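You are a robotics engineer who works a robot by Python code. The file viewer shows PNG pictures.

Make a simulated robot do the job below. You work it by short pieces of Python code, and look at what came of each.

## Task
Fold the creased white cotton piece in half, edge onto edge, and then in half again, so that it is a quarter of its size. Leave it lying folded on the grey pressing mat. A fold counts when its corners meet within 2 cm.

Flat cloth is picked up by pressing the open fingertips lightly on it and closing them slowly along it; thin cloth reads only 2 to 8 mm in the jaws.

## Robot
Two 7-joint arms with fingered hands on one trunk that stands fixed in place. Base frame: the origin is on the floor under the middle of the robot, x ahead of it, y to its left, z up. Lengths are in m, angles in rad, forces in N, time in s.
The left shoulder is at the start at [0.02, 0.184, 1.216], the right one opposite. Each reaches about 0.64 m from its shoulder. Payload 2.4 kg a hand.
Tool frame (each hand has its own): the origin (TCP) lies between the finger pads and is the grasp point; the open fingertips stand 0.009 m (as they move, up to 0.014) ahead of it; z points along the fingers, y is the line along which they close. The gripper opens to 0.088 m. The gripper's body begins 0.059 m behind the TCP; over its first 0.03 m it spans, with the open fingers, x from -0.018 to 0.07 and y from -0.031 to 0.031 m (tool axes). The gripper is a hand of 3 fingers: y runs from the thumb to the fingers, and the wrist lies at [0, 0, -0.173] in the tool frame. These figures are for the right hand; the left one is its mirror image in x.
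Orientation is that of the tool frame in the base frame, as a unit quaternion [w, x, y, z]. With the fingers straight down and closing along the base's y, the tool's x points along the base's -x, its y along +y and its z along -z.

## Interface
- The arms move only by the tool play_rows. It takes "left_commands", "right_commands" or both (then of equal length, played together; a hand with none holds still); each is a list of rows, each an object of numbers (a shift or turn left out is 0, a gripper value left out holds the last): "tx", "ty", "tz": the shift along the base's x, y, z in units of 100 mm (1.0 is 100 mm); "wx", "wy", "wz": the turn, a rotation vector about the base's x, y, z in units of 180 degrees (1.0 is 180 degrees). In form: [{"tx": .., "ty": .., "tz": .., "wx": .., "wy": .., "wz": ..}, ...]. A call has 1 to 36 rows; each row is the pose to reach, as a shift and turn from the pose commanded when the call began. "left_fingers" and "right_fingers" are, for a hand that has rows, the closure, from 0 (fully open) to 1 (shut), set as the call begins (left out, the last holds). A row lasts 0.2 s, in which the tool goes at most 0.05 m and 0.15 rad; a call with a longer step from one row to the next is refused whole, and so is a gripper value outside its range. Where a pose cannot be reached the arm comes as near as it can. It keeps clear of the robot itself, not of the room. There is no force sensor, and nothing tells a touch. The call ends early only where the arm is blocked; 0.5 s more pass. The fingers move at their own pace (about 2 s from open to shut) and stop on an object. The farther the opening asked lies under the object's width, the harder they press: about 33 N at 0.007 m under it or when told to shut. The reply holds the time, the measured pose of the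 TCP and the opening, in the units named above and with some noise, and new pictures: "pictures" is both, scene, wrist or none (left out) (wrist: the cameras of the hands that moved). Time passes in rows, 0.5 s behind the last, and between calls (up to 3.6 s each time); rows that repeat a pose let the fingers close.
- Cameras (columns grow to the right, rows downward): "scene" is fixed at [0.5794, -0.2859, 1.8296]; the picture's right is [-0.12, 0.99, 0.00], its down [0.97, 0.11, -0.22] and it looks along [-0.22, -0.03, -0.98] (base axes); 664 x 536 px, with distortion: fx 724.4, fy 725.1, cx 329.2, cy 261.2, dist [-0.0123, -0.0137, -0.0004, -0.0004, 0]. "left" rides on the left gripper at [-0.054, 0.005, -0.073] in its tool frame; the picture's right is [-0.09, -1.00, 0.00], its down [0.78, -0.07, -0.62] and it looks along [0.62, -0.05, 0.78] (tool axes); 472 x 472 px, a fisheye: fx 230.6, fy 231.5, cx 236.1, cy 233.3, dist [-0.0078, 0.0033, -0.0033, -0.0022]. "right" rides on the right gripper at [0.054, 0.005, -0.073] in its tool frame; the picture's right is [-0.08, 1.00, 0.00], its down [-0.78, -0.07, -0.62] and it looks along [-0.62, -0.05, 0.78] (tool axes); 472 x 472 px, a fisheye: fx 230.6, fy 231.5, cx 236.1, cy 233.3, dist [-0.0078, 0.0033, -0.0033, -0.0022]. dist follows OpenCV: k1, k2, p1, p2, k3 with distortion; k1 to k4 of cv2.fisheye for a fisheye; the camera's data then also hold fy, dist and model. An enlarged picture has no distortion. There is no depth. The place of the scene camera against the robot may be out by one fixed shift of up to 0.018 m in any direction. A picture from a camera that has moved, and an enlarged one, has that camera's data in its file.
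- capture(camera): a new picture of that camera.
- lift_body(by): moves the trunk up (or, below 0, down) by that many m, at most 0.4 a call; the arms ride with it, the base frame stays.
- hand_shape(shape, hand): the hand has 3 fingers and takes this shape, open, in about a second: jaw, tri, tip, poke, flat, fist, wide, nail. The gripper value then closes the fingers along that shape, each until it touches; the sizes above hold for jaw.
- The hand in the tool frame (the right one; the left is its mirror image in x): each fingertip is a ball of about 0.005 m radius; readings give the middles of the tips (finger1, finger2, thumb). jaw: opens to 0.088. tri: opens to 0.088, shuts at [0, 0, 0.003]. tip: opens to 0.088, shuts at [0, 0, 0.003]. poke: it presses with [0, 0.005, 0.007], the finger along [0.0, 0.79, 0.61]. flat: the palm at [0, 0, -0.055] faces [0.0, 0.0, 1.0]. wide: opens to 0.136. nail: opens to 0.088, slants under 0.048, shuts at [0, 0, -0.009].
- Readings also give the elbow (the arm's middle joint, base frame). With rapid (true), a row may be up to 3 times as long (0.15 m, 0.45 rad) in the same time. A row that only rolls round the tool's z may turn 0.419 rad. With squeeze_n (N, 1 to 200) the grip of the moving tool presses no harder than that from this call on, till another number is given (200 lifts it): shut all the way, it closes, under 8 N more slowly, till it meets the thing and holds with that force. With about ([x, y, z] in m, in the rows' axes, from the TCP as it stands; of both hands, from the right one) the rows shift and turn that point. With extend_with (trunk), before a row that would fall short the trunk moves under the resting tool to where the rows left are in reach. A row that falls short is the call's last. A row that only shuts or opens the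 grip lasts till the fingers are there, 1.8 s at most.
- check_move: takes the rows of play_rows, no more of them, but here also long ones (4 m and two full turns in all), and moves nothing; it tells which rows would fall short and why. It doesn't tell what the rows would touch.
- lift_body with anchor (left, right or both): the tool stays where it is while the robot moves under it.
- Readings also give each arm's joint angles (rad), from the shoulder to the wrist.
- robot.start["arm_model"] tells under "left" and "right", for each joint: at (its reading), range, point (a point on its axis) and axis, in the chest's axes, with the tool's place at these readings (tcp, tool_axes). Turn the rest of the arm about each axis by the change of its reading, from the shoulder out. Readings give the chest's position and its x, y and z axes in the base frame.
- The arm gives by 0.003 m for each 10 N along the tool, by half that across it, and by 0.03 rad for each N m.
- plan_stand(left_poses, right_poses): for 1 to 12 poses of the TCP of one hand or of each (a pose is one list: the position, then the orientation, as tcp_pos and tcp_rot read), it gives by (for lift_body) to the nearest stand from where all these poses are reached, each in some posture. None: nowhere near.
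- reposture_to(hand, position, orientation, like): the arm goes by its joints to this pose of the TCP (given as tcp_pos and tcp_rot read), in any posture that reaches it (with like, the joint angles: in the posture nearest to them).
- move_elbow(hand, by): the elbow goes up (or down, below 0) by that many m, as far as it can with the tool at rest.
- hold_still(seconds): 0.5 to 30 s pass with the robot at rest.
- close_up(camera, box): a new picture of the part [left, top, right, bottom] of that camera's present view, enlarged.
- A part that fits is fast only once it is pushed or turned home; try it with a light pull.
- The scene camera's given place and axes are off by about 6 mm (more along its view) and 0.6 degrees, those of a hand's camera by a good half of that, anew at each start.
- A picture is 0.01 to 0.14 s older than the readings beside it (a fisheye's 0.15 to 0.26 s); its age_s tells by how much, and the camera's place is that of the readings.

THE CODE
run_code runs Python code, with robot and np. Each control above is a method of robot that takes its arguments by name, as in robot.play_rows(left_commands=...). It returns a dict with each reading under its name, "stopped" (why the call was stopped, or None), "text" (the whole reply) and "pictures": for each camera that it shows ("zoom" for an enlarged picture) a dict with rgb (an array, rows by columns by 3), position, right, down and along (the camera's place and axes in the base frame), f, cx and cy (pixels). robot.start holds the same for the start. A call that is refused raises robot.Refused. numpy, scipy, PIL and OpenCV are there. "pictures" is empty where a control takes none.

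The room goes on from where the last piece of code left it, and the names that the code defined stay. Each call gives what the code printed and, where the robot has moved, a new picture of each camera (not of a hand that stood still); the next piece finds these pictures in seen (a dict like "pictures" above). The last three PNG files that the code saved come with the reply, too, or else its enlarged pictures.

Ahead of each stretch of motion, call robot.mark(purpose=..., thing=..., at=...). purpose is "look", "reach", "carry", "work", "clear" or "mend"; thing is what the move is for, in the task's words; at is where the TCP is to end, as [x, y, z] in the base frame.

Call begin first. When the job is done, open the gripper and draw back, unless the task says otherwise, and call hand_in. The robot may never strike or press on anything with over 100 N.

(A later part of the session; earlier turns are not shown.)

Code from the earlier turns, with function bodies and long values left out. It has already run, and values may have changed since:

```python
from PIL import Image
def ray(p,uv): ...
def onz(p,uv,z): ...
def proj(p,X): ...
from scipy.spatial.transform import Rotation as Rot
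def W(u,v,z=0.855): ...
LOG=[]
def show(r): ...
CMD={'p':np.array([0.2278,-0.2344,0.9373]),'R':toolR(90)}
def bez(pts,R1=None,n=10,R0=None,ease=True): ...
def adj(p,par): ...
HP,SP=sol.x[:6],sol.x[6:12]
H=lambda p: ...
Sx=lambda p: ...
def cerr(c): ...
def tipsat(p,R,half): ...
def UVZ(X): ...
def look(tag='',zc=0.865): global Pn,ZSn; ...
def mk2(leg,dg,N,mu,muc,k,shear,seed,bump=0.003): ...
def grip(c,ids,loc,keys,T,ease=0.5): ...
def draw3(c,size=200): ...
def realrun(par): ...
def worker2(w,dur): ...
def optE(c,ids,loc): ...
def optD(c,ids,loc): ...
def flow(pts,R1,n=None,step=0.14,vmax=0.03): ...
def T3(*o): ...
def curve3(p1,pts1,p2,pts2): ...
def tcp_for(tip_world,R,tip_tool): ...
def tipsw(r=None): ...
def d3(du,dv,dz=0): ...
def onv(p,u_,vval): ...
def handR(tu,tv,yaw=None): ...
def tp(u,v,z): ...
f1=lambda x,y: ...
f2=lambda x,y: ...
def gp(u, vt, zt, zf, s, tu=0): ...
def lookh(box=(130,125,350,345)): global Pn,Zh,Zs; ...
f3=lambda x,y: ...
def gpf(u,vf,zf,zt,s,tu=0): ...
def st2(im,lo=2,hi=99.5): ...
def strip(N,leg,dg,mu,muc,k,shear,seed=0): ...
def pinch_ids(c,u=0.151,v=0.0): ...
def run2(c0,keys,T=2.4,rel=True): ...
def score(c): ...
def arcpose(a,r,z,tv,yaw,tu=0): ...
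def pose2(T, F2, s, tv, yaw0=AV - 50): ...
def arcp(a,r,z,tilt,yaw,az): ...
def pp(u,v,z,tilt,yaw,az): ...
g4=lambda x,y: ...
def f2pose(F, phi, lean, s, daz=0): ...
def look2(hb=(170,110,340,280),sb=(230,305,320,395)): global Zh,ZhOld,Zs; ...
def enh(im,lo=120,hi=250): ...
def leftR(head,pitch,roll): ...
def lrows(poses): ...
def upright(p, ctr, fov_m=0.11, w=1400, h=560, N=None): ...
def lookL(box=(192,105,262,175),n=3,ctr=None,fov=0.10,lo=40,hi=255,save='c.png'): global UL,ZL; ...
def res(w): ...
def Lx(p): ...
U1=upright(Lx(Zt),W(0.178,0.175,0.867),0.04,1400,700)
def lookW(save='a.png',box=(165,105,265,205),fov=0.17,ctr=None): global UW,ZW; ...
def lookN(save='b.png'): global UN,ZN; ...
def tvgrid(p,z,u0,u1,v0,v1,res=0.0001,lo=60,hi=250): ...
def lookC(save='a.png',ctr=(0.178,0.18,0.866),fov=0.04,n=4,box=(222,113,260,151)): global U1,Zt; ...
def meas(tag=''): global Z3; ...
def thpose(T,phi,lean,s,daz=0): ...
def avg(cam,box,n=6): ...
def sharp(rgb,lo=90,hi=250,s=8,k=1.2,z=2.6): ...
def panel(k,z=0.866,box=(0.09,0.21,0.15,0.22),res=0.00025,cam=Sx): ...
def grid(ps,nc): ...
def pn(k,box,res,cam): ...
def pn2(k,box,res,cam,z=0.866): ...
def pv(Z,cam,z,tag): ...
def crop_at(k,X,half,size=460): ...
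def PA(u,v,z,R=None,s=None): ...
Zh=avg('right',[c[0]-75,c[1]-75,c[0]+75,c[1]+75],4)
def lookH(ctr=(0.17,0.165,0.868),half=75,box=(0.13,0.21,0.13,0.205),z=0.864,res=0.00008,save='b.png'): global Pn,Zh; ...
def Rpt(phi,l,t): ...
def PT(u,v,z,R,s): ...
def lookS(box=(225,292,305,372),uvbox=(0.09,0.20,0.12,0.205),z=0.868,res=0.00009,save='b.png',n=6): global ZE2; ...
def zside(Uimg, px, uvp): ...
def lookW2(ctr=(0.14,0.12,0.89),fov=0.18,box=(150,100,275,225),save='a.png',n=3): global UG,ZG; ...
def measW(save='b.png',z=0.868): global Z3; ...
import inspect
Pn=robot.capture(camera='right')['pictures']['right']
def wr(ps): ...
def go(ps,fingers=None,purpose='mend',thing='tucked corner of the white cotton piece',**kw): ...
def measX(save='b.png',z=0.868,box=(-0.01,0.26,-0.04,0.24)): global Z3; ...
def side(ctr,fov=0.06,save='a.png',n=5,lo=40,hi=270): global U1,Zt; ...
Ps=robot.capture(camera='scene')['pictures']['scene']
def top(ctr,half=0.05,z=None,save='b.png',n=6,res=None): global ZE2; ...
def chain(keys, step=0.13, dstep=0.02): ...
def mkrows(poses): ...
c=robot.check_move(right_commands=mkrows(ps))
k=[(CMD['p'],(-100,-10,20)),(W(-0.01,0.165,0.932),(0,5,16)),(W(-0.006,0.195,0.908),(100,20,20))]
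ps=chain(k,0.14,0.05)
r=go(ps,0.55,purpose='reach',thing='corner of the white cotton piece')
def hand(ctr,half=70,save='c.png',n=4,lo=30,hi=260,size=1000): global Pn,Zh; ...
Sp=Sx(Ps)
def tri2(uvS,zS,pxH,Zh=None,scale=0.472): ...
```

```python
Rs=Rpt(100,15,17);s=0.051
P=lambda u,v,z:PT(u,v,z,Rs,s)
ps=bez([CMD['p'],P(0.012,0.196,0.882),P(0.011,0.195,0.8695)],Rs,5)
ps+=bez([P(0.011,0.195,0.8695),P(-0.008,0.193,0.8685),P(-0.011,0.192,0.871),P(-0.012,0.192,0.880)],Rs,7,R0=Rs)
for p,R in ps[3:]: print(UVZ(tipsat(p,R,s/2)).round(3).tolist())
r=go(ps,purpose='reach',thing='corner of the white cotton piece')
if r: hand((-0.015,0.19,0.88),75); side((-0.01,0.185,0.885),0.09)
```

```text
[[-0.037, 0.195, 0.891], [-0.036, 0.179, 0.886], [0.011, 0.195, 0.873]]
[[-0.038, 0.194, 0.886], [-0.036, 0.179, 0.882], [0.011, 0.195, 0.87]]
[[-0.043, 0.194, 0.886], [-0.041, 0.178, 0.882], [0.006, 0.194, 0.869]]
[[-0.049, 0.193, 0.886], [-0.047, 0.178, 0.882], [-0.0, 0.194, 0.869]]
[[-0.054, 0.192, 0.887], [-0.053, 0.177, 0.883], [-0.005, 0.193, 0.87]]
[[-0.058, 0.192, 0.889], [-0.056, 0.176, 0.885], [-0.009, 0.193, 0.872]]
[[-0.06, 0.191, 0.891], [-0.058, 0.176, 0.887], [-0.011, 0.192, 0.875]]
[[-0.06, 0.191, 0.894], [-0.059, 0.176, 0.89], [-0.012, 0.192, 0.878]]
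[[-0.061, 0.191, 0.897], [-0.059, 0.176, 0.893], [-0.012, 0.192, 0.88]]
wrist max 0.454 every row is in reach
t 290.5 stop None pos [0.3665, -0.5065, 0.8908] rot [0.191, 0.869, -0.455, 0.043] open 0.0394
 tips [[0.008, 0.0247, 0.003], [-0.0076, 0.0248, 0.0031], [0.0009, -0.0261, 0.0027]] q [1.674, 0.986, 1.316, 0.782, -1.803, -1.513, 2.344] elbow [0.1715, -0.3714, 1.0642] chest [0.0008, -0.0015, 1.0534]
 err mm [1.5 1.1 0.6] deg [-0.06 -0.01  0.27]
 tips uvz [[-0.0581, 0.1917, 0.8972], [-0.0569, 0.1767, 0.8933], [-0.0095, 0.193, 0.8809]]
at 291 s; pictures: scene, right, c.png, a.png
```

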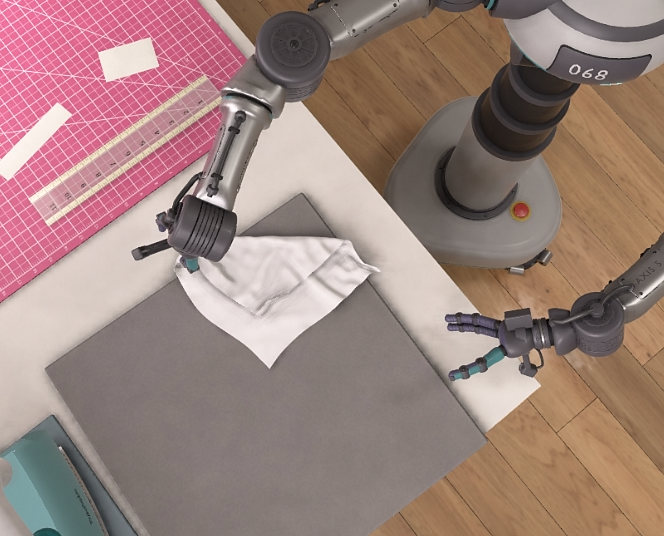

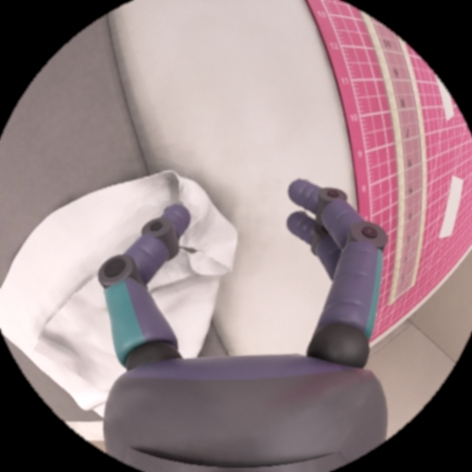

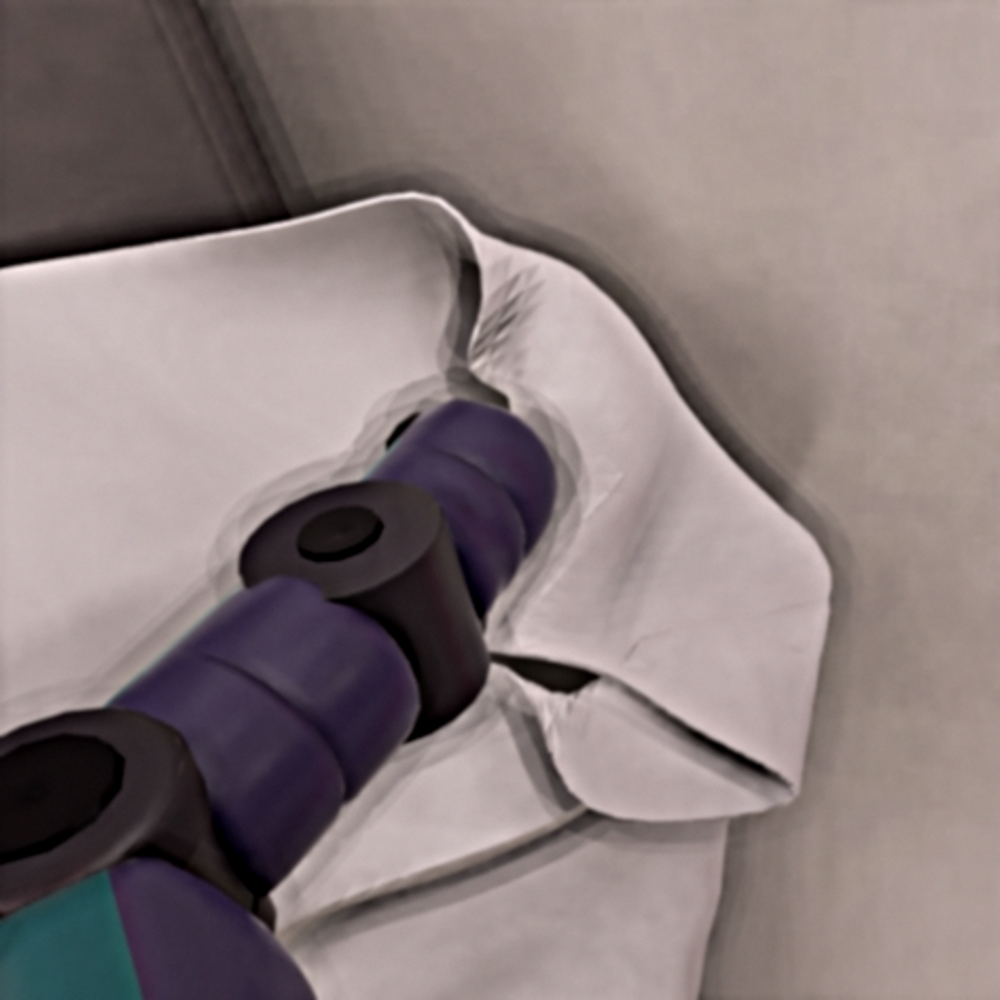

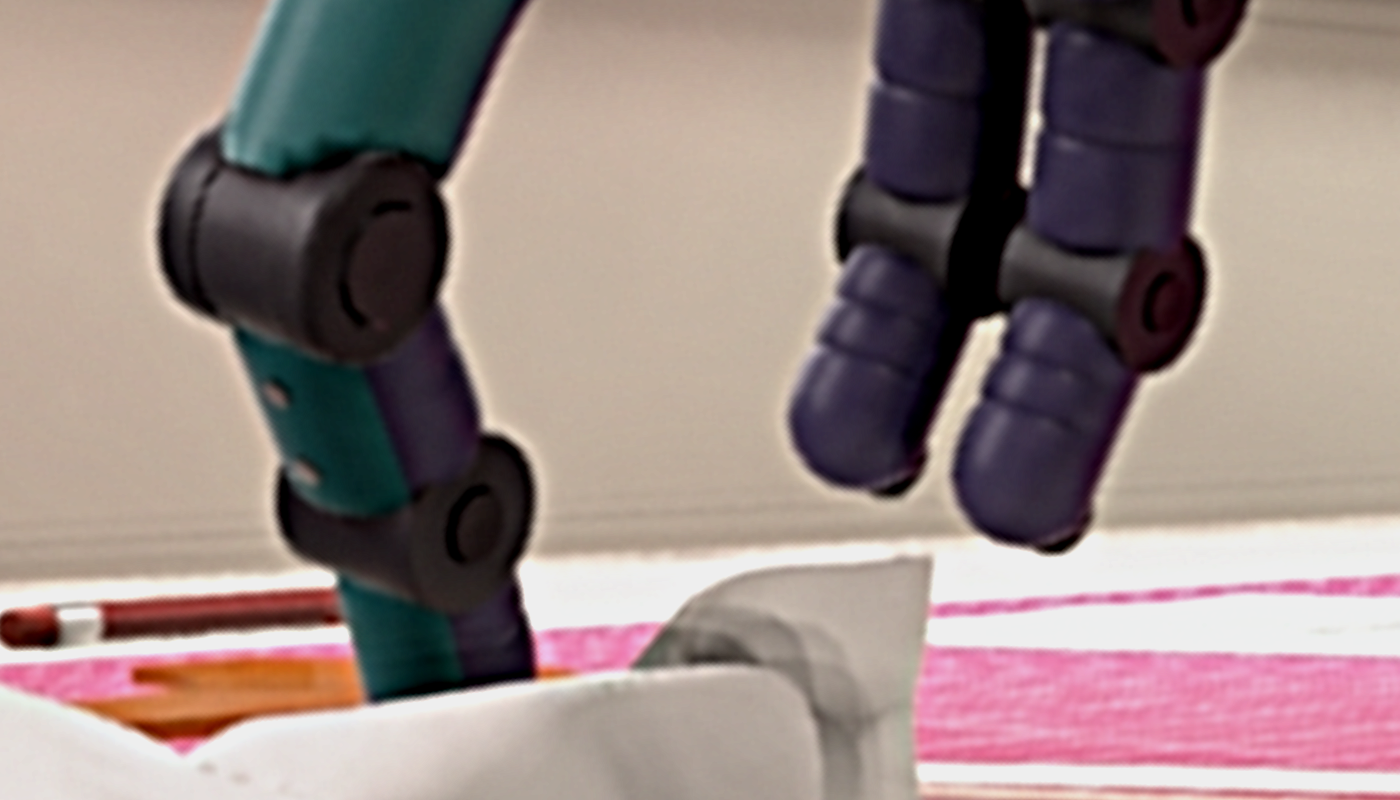

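```python
ZhA=Zh;Image.fromarray(sharp(ZhA['rgb'],30,260,6,0.8,1)).resize((1000,1000),Image.BICUBIC).save('b.png')
ps=bez([CMD['p'],P(0.002,0.196,0.886),P(0.016,0.200,0.886)],Rs,4)
r=go(ps,purpose='mend',thing='corner of the white cotton piece')
if r: hand((-0.015,0.19,0.88),75); side((-0.01,0.185,0.882),0.07)
```

```text
wrist max 0.460 every row is in reach
t 291.6 stop None pos [0.3925, -0.4945, 0.8959] rot [0.191, 0.869, -0.455, 0.043] open 0.0394
 tips [[0.008, 0.0247, 0.003], [-0.0076, 0.0248, 0.0031], [0.0009, -0.0261, 0.0027]] q [1.646, 0.798, 1.319, 0.497, -1.765, -1.506, 2.248] elbow [0.2047, -0.3366, 1.0595] chest [0.001, -0.0013, 1.0534]
 err mm [ 1.4  0.2 -0.3] deg [-0.06 -0.01  0.27]
 tips uvz [[-0.0308, 0.2003, 0.9023], [-0.0296, 0.1853, 0.8984], [0.0178, 0.2016, 0.886]]
at 292 s; pictures: scene, right, b.png, c.png, a.png
```

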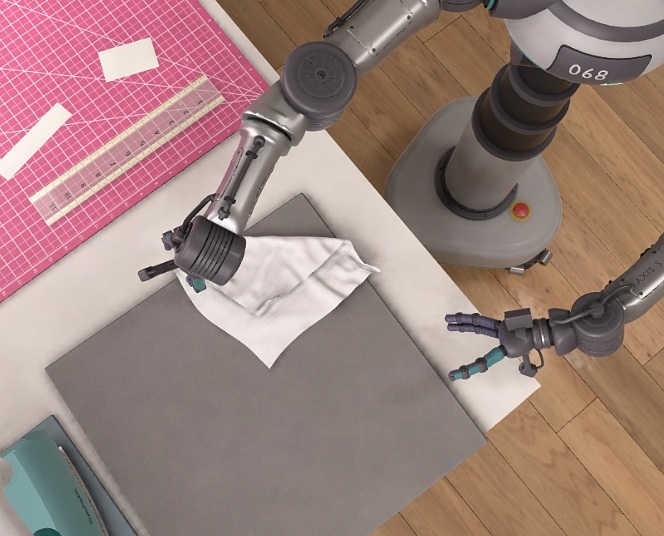

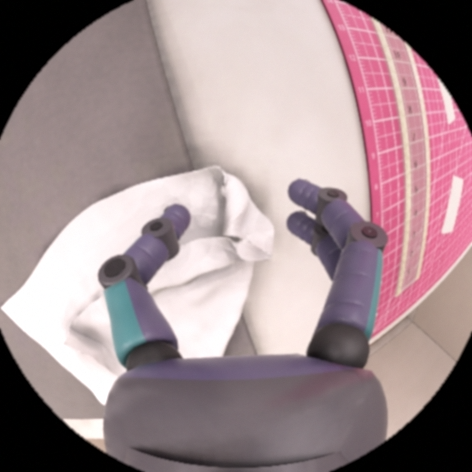

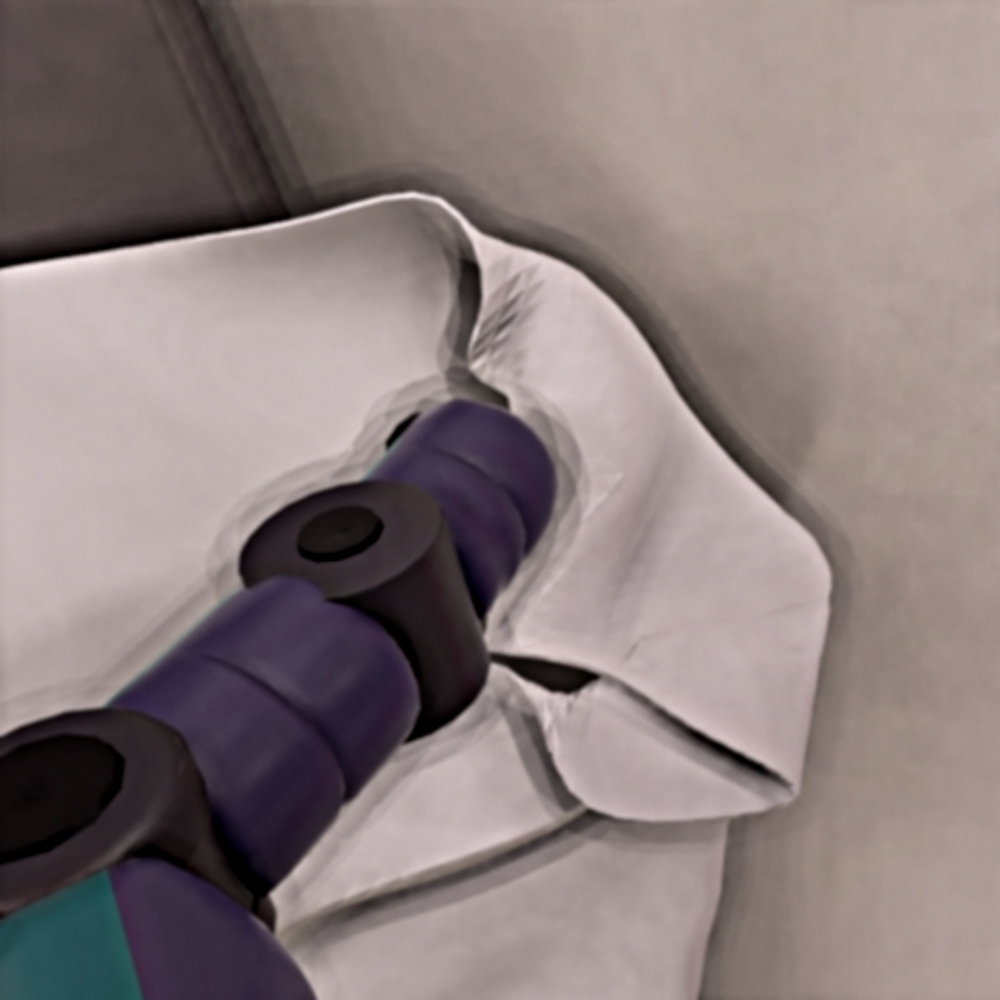

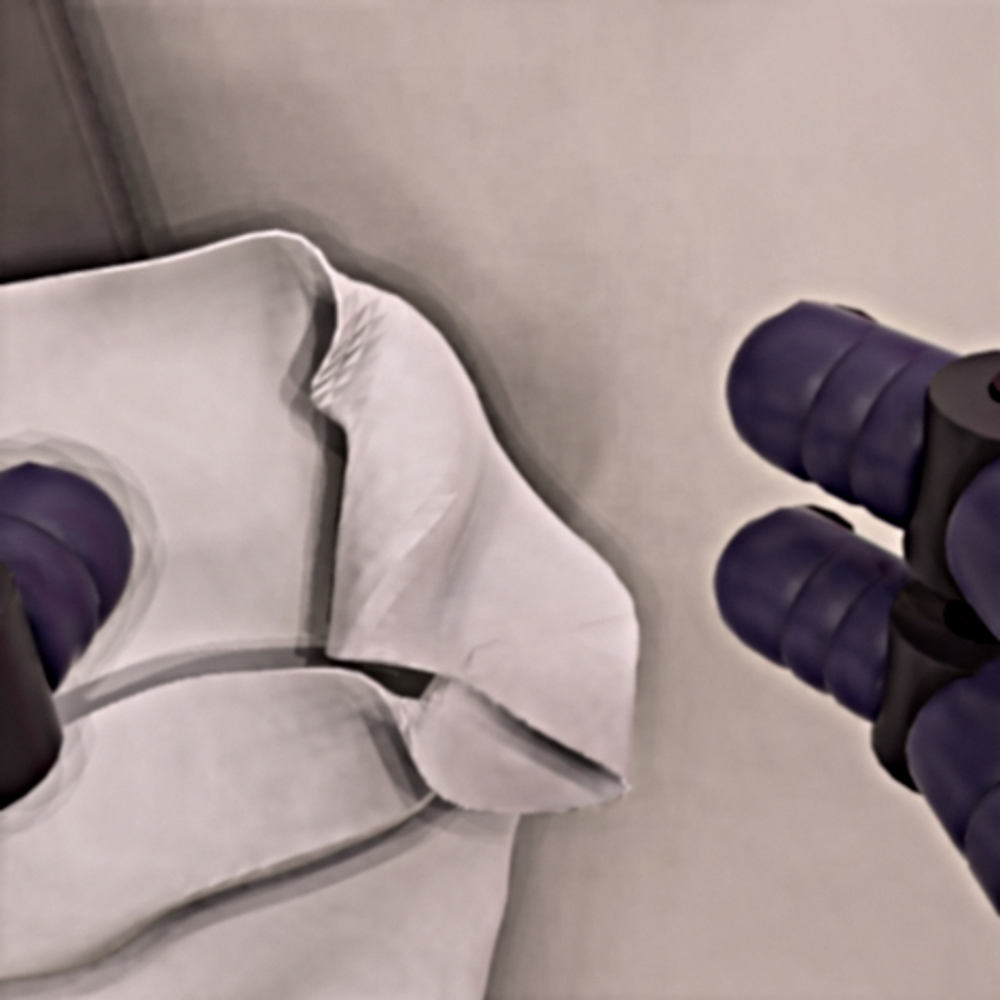

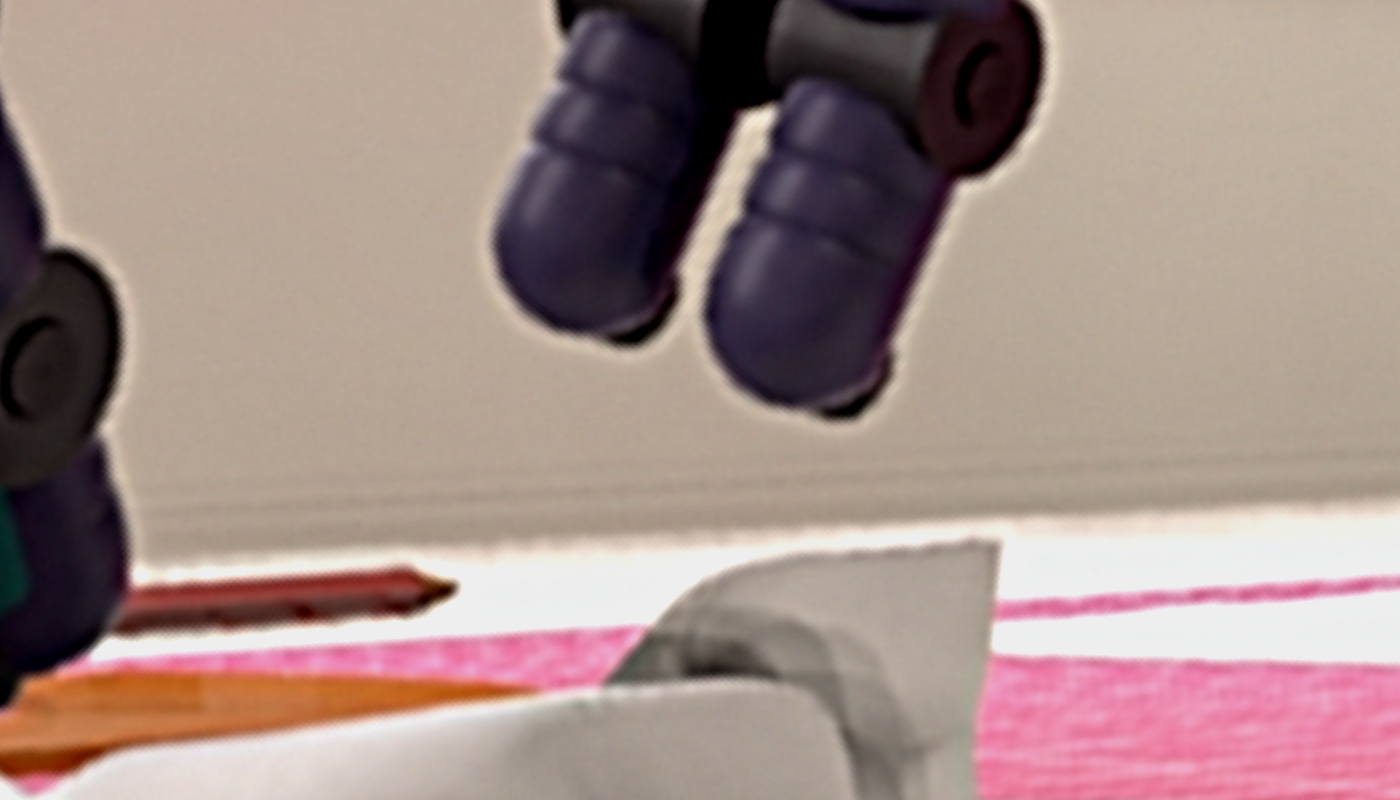

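```python
ZhB=Zh
def st(a,b,A=None,B=None): return T3((H(A or ZhA),np.array(a)*0.472),(H(B or ZhB),np.array(b)*0.472))
for nm,a,b in [('tip',(487,652),(328,657)),('kink',(470,366),(312,397)),('notch',(510,405),(346,430)),('apex',(797,790),(627,785)),('apex2',(830,580),(636,615)),('hemtop',(412,192),(278,230)),('junction',(480,232),(335,268)),('S end',(590,810),(433,796)),('holeR',(598,678),(436,674)),('Sroof',(497,680),(362,672)),('matedge',(290,215),(165,258))]:
    print(nm,st(a,b))
```

```text
tip ([-0.003, 0.1674, 0.8461], [0.8, 0.8])
kink ([-0.0109, 0.1917, 0.8338], [0.3, 0.3])
notch ([-0.0133, 0.1871, 0.8346], [0.5, 0.5])
apex ([-0.0267, 0.1508, 0.8638], [0.7, 0.7])
apex2 ([-0.0389, 0.1585, 0.8417], [0.4, 0.4])
hemtop ([-0.0118, 0.2095, 0.8369], [0.4, 0.4])
junction ([-0.0164, 0.2043, 0.8366], [0.4, 0.4])
S end ([-0.0077, 0.1549, 0.8599], [1.1, 1.1])
holeR ([-0.0125, 0.1643, 0.853], [1.1, 1.1])
Sroof ([-0.0045, 0.1707, 0.8595], [1.0, 1.0])
matedge ([-0.0005, 0.2102, 0.8347], [0.1, 0.1])
at 292 s; pictures: none, as the robot has not moved
```

```python
print(UVZ(ZhA['position']).round(4),UVZ(ZhB['position']).round(4),UVZ(Pn['position']).round(4))
print([ (k,np.round(ZhA[k],4)) for k in('f','cx','cy','along')]);print([ (k,np.round(ZhB[k],4)) for k in('f','cx','cy','along')])
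print('apex L+H',T3((U1,np.array([998,541.])),(H(ZhB),np.array((627,785))*0.472)))
print('thumb',T3((U1,np.array([15,570.])),(H(ZhB),np.array((50,545))*0.472)))
print('f2',T3((U1,np.array([800,320.])),(H(ZhB),np.array((790,580))*0.472)))
for z in [0.86,0.865,0.87,0.875,0.88]:
    print(z,[UVZ(onz(H(Z),np.array([a])*0.472,z))[0,:2].round(4).tolist() for Z,a in[(ZhA,(487,652)),(ZhB,(328,657)),(ZhA,(470,366)),(ZhB,(312,397)),(ZhA,(797,790)),(ZhB,(627,785)),(ZhA,(255,190)),(ZhB,(125,235))]])
```

```text
[[-0.0188  0.223   0.9704]] [[0.0083 0.2308 0.9781]] [[0.0083 0.2308 0.9781]]
[('f', np.float64(629.8)), ('cx', np.float64(387.4)), ('cy', np.float64(271.0)), ('along', array([-0.3946,  0.2178, -0.8927]))]
[('f', np.float64(653.7)), ('cx', np.float64(191.8)), ('cy', np.float64(304.0)), ('along', array([-0.3931,  0.2169, -0.8935]))]
apex L+H ([-0.0184, 0.1674, 0.8784], [5.5, 5.5])
thumb ([0.0193, 0.201, 0.875], [3.2, 3.2])
f2 ([-0.0303, 0.1871, 0.889], [6.0, 6.0])
0.86 [[-0.0045, 0.1728], [-0.0017, 0.1747], [-0.0121, 0.1973], [-0.0072, 0.1989], [-0.027, 0.1474], [-0.0278, 0.1491], [-0.002, 0.2147], [0.0037, 0.2164]]
0.865 [[-0.0051, 0.175], [-0.0013, 0.1771], [-0.0124, 0.1984], [-0.0065, 0.2002], [-0.0266, 0.1508], [-0.0262, 0.1525], [-0.0027, 0.2151], [0.004, 0.217]]
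0.87 [[-0.0057, 0.1773], [-0.0008, 0.1794], [-0.0126, 0.1996], [-0.0058, 0.2016], [-0.0262, 0.1542], [-0.0246, 0.1559], [-0.0034, 0.2154], [0.0042, 0.2176]]
0.875 [[-0.0063, 0.1795], [-0.0003, 0.1818], [-0.0129, 0.2007], [-0.0051, 0.2029], [-0.0257, 0.1576], [-0.023, 0.1594], [-0.0042, 0.2158], [0.0045, 0.2181]]
0.88 [[-0.0069, 0.1817], [0.0001, 0.1841], [-0.0131, 0.2018], [-0.0044, 0.2042], [-0.0253, 0.161], [-0.0215, 0.1628], [-0.0049, 0.2161], [0.0047, 0.2187]]
at 292 s; pictures: none, as the robot has not moved
```

```python
print(proj(H(ZhA),tipsw(LOG[-2]))/0.472, proj(H(ZhB),tipsw(LOG[-1]))/0.472)
print(ZhA['rgb'].shape,ZhB['rgb'].shape,{k:v for k,v in ZhA.items() if k not in('rgb',)})
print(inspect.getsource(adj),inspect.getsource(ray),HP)
Pn=robot.capture(camera='right')['pictures']['right']
q=dict(Pn);Image.fromarray(tvgrid(H(Pn),0.86,-0.06,0.10,0.12,0.28,res=0.00016,lo=20,hi=255)).save('b.png')
```

```text
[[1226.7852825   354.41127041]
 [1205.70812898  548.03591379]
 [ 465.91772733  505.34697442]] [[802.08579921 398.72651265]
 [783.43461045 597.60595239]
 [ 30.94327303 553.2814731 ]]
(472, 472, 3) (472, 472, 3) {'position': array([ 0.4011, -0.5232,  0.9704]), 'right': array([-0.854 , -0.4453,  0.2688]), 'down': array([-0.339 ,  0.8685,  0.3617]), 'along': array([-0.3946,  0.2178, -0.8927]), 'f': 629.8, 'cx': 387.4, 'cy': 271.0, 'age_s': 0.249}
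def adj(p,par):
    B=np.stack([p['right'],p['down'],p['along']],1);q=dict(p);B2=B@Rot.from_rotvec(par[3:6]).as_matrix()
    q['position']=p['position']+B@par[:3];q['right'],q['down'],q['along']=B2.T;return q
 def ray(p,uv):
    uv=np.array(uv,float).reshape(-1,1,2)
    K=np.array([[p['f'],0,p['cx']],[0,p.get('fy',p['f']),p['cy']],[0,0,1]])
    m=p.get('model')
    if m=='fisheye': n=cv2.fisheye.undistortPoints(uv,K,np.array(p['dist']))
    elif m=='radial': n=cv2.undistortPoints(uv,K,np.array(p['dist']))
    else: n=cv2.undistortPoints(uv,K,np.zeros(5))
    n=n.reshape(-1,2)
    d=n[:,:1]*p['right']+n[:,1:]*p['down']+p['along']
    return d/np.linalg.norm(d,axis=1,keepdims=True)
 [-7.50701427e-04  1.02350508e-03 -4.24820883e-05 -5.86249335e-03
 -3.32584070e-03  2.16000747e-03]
at 292 s; pictures: b.png
```

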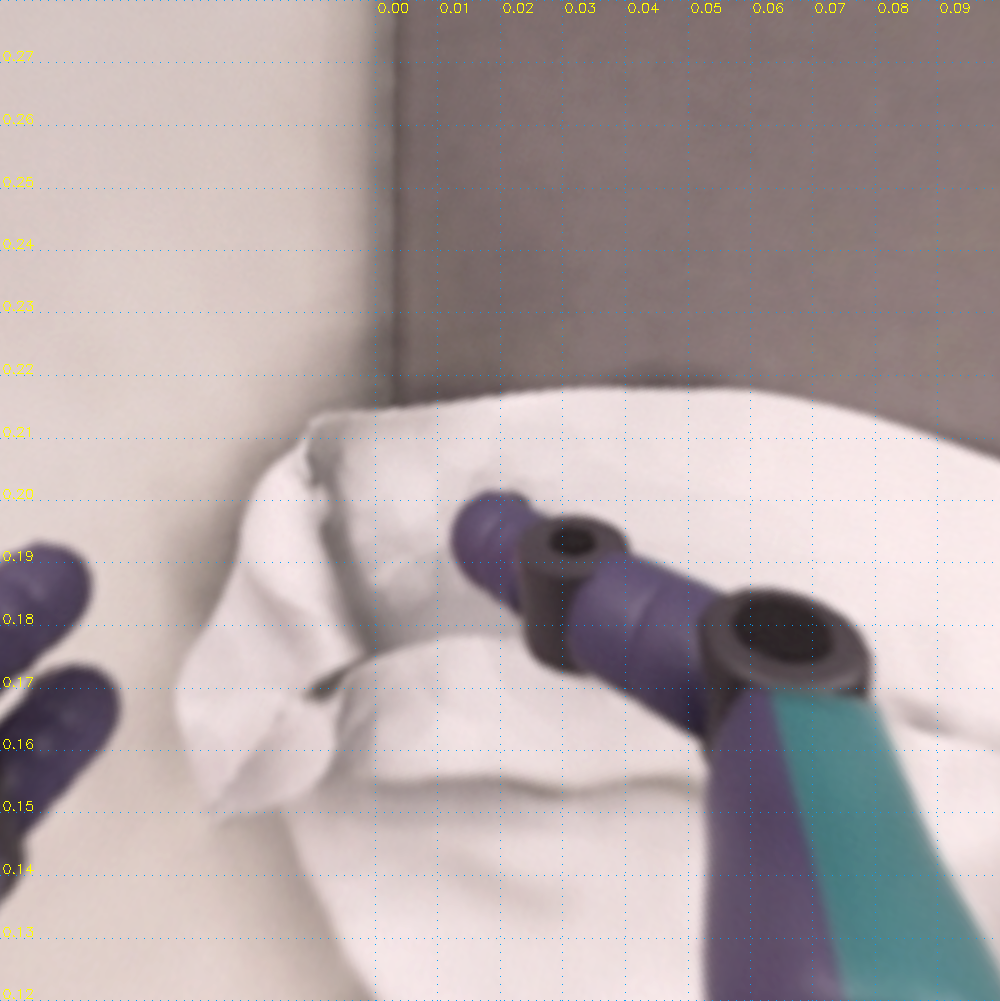

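```python
r=robot.hold_still(seconds=0.5);LOG.append(r);show(r)
Pn=robot.capture(camera='right')['pictures']['right']
Image.fromarray(tvgrid(H(Pn),0.86,-0.06,0.10,0.12,0.28,res=0.00016,lo=20,hi=255)).save('b.png')
hand((-0.015,0.19,0.88),75);print(UVZ(Pn['position']))
```

```text
t 292.1 stop None pos [0.3922, -0.4948, 0.8958] rot [0.191, 0.869, -0.455, 0.043] open 0.0394
 tips [[0.008, 0.0247, 0.003], [-0.0076, 0.0248, 0.0031], [0.0009, -0.0261, 0.0027]] q [1.646, 0.799, 1.319, 0.501, -1.765, -1.506, 2.25] elbow [0.2047, -0.3366, 1.0595] chest [0.0008, -0.0015, 1.0534]
[[0.00787388 0.23083176 0.978     ]]
at 292 s; pictures: scene, b.png, c.png
```

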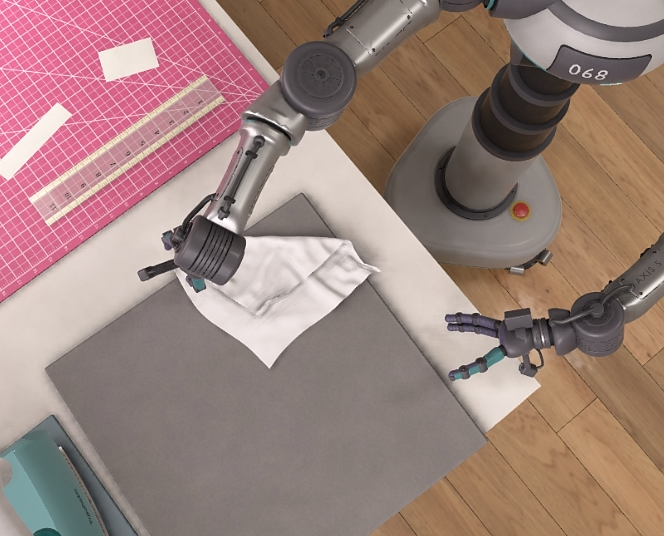

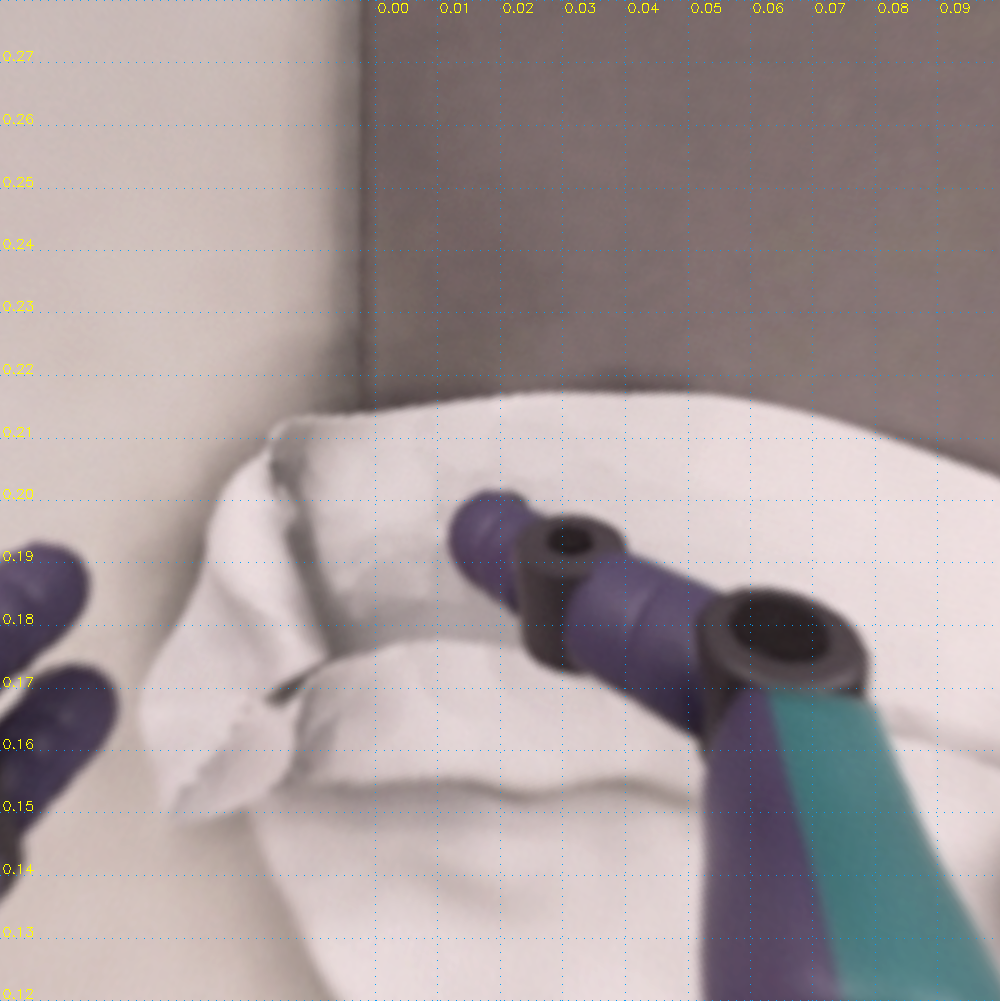

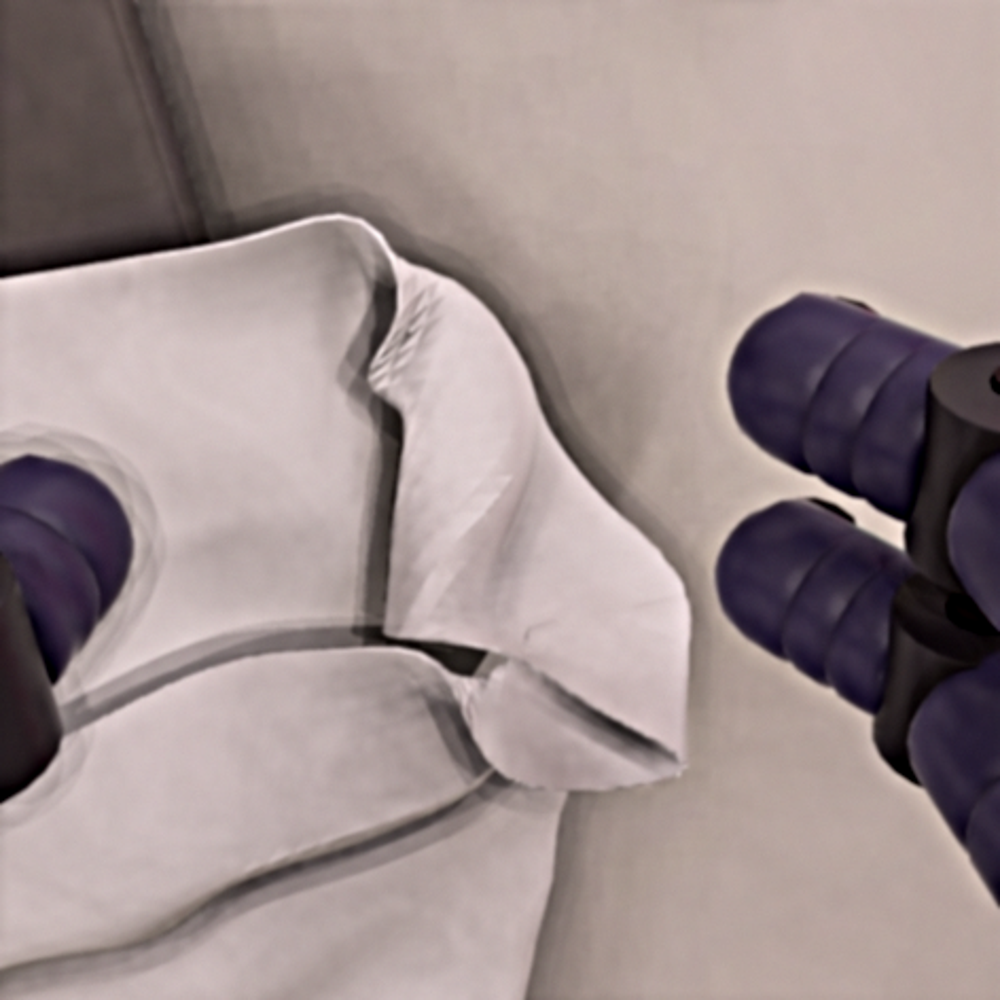

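```python
ZhB=Zh
for nm,a,b in [('tip',(487,652),(386,634)),('kink',(470,366),(368,381)),('notch',(510,405),(402,413)),('apex',(797,790),(683,766)),('apex2',(830,580),(689,600)),('hemtop',(412,192),(338,214)),('junction',(480,232),(392,252)),('S end',(590,810),(492,772)),('holeR',(598,678),(490,653)),('Sroof',(497,680),(420,652)),('matedge',(256,215),(190,240))]:
    print(nm,st(a,b))
side((-0.005,0.185,0.872),0.10)
```

```text
tip ([-0.0061, 0.179, 0.8719], [0.8, 0.8])
kink ([-0.0123, 0.198, 0.8612], [0.4, 0.4])
notch ([-0.0142, 0.1945, 0.8625], [0.6, 0.6])
apex ([-0.0248, 0.1656, 0.8861], [0.5, 0.5])
apex2 ([-0.0342, 0.1725, 0.8703], [0.4, 0.4])
hemtop ([-0.0131, 0.2124, 0.8635], [0.6, 0.6])
junction ([-0.0167, 0.2081, 0.8631], [0.6, 0.6])
S end ([-0.0098, 0.169, 0.8829], [1.0, 1.0])
holeR ([-0.0136, 0.1759, 0.8762], [1.0, 1.0])
Sroof ([-0.007, 0.1807, 0.8809], [0.9, 0.9])
matedge ([-0.0013, 0.2134, 0.859], [0.5, 0.5])
at 292 s; pictures: a.png
```

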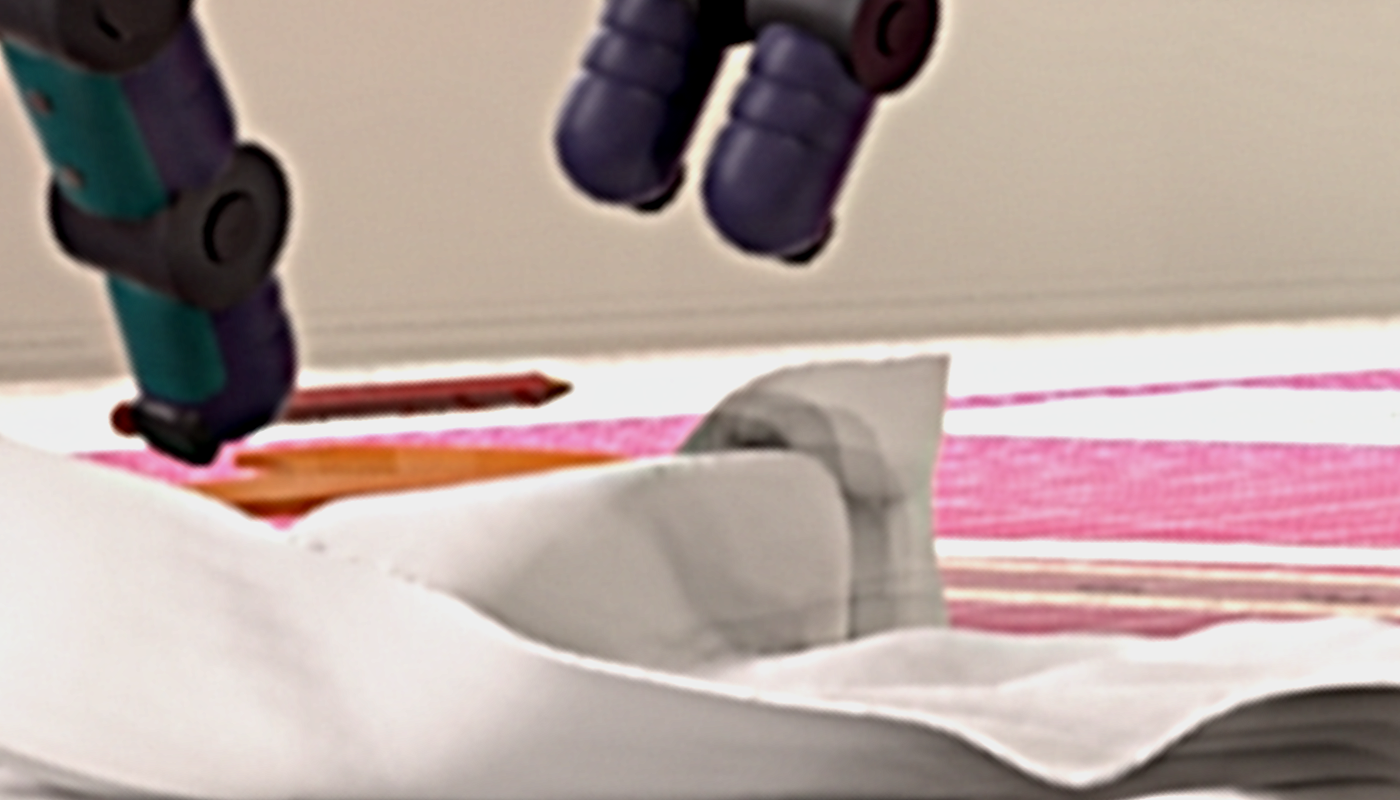

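```python
from scipy.optimize import brentq
def anch(T,phi,l,s,zf2):
    def f(t):
        R=Rpt(phi,l,t);return tipsat(PT(*T,R,s),R,s/2)[1,2]-zf2
    t=brentq(f,-35,35);R=Rpt(phi,l,t);return PT(*T,R,s),R,t
s0=0.088*0.45+0.011
T=(0.051,0.196,0.8662)
pA,RA_,t=anch(T,90,12,s0,0.8680);print(t,UVZ(tipsat(pA,RA_,s0/2)).round(4))
ps=bez([CMD['p'],pA+np.array([0,0,0.022]),pA+np.array([0,0,0.012]),pA],RA_,7);ps+=[ps[-1]]
r=go(ps,purpose='mend',thing='corner of the white cotton piece')
if r: hand((-0.01,0.19,0.868),85); side((0.01,0.185,0.866),0.12)
```

```text
3.920234282251309 [[6.000e-04 2.038e-01 8.713e-01]
 [4.000e-04 1.882e-01 8.680e-01]
 [5.100e-02 1.960e-01 8.662e-01]]
wrist max 0.462 every row is in reach
t 293.8 stop None pos [0.4164, -0.4708, 0.8723] rot [0.075, 0.909, -0.401, 0.082] open 0.039
 tips [[0.008, 0.0247, 0.003], [-0.0076, 0.0248, 0.0031], [-0.0004, -0.0252, 0.002]] q [1.59, 0.853, 1.412, 0.565, -1.614, -1.36, 2.131] elbow [0.1978, -0.3466, 1.0514] chest [0.0007, -0.0012, 1.0534]
 err mm [0.7 1.9 1.4] deg [-0.17  0.02 -0.24]
 tips uvz [[0.003, 0.2028, 0.8728], [0.0027, 0.1876, 0.8694], [0.0528, 0.1946, 0.8685]]
at 294 s; pictures: scene, right, c.png, a.png
```

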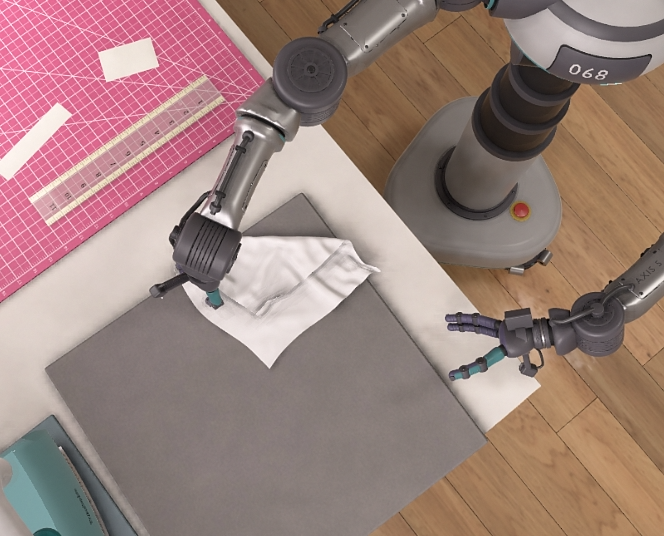

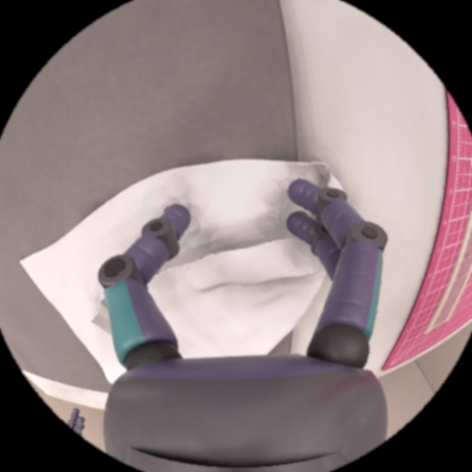

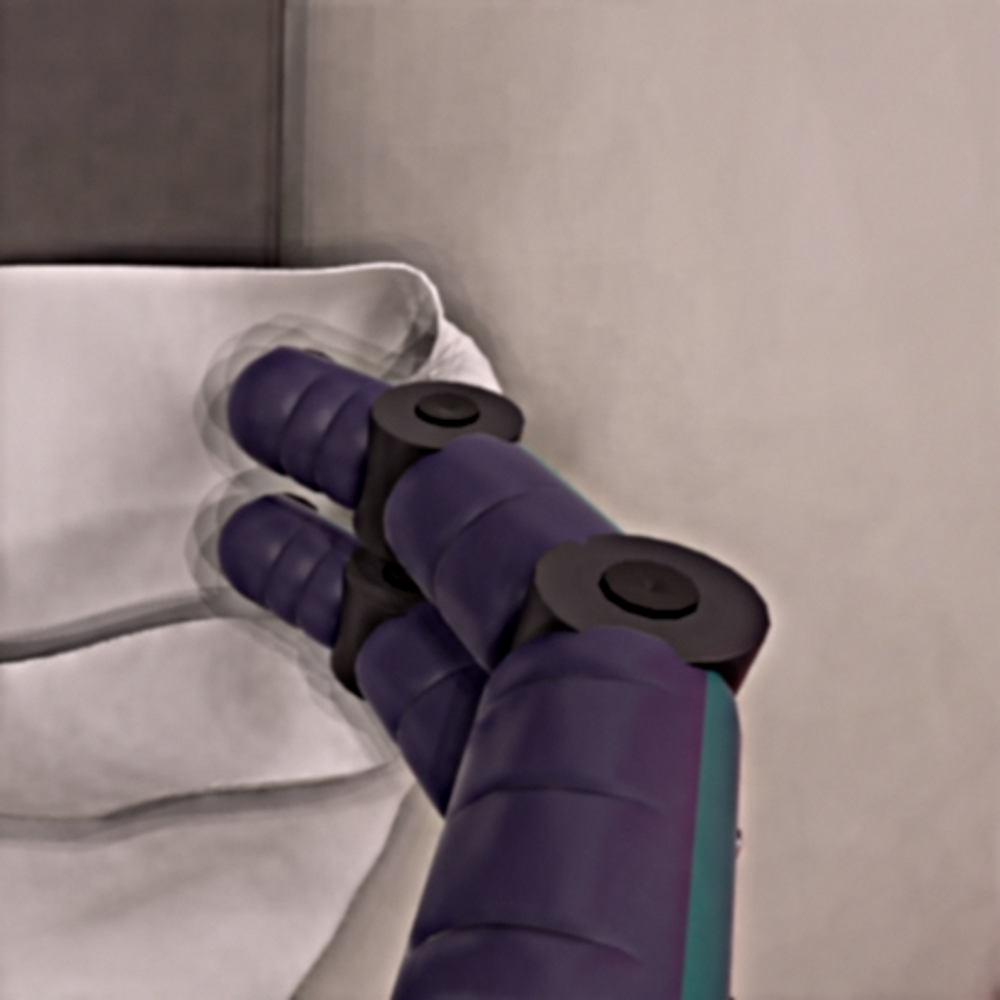

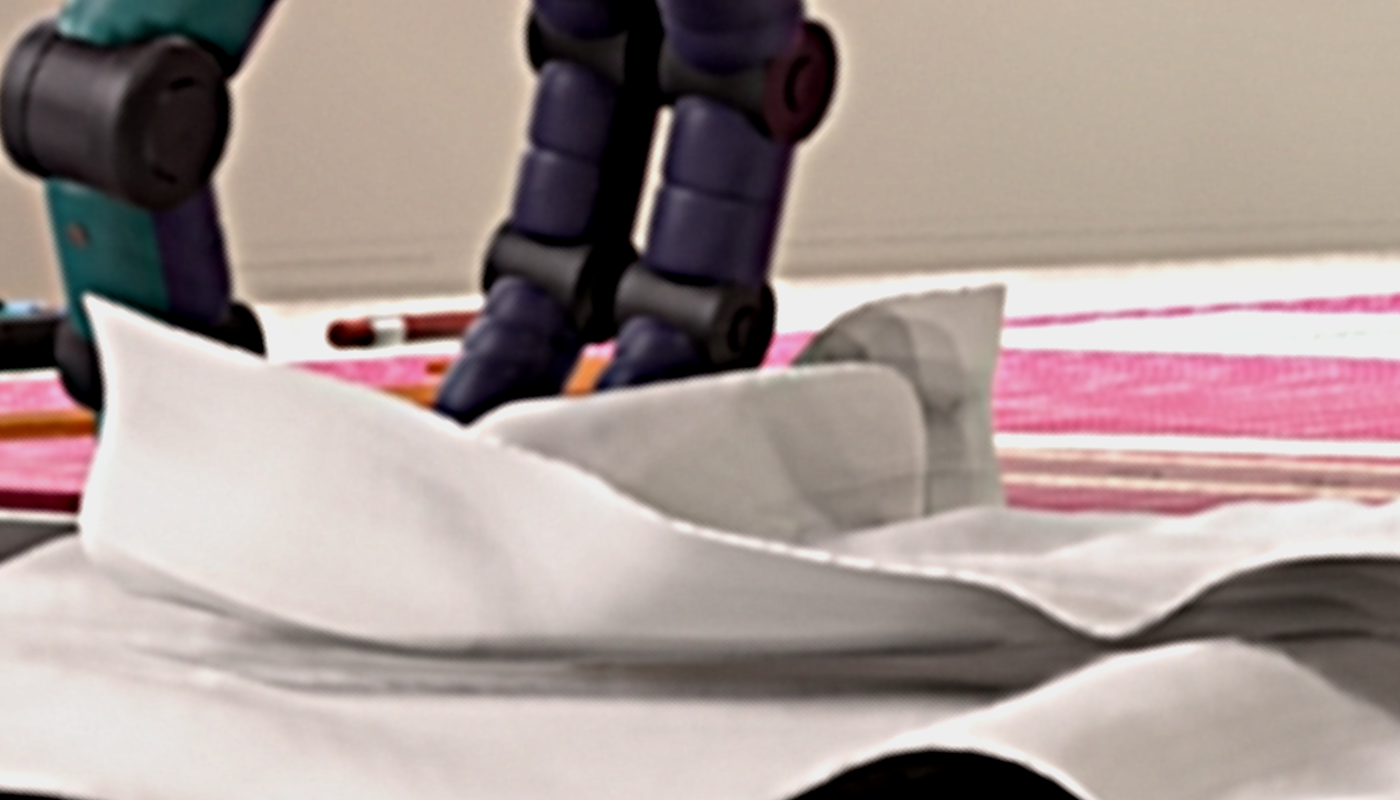

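```python
T=(0.050,0.196,0.8657)
p1,R1,t1=anch(T,90,12,0.065,0.8675);p2,R2,t2=anch(T,90,12,0.065,0.8615)
r=go([(p1,R1),(p1,R1),(p2,R2)],1-(0.065-0.011)/0.088,thing='corner of the white cotton piece')
p3,R3,t3=anch(T,86,12,0.082,0.8585)
r=go(bez([p2,p3],R3,3)+[(p3,R3)],1-(0.082-0.011)/0.088,thing='corner of the white cotton piece')
if r: hand((-0.02,0.19,0.86),85); side((0.0,0.185,0.862),0.12)
```

```text
wrist max 0.455 every row is in reach
t 294.9 stop None pos [0.4092, -0.4782, 0.8699] rot [0.023, 0.908, -0.406, 0.106] open 0.0544
 tips [[0.0086, 0.032, 0.0041], [-0.0079, 0.0312, 0.003], [-0.0007, -0.0356, 0.0024]] q [1.578, 0.976, 1.447, 0.686, -1.55, -1.293, 2.129] elbow [0.1743, -0.3658, 1.0495] chest [0.0005, -0.0012, 1.0534]
 err mm [-0.1  0.2  2.5] deg [ 0.06 -0.35 -0.12]
 tips uvz [[-0.0144, 0.2043, 0.8663], [-0.0135, 0.188, 0.8639], [0.0531, 0.195, 0.869]]
wrist max 0.453 every row is in reach
t 296.3 stop None pos [0.405, -0.486, 0.8648] rot [0.007, 0.92, -0.376, 0.113] open 0.0723
 tips [[0.0077, 0.0398, 0.0022], [-0.0081, 0.0402, 0.0041], [0.0004, -0.0473, 0.0007]] q [1.56, 1.005, 1.463, 0.674, -1.51, -1.271, 2.018] elbow [0.169, -0.3737, 1.0504] chest [0.0008, -0.0014, 1.0534]
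 err mm [-0.   0.2 -1.1] deg [-0.05 -0.42 -0.24]
 tips uvz [[-0.0299, 0.2087, 0.8614], [-0.031, 0.1937, 0.8562], [0.0563, 0.1955, 0.8676]]
at 296 s; pictures: scene, right, c.png, a.png
```

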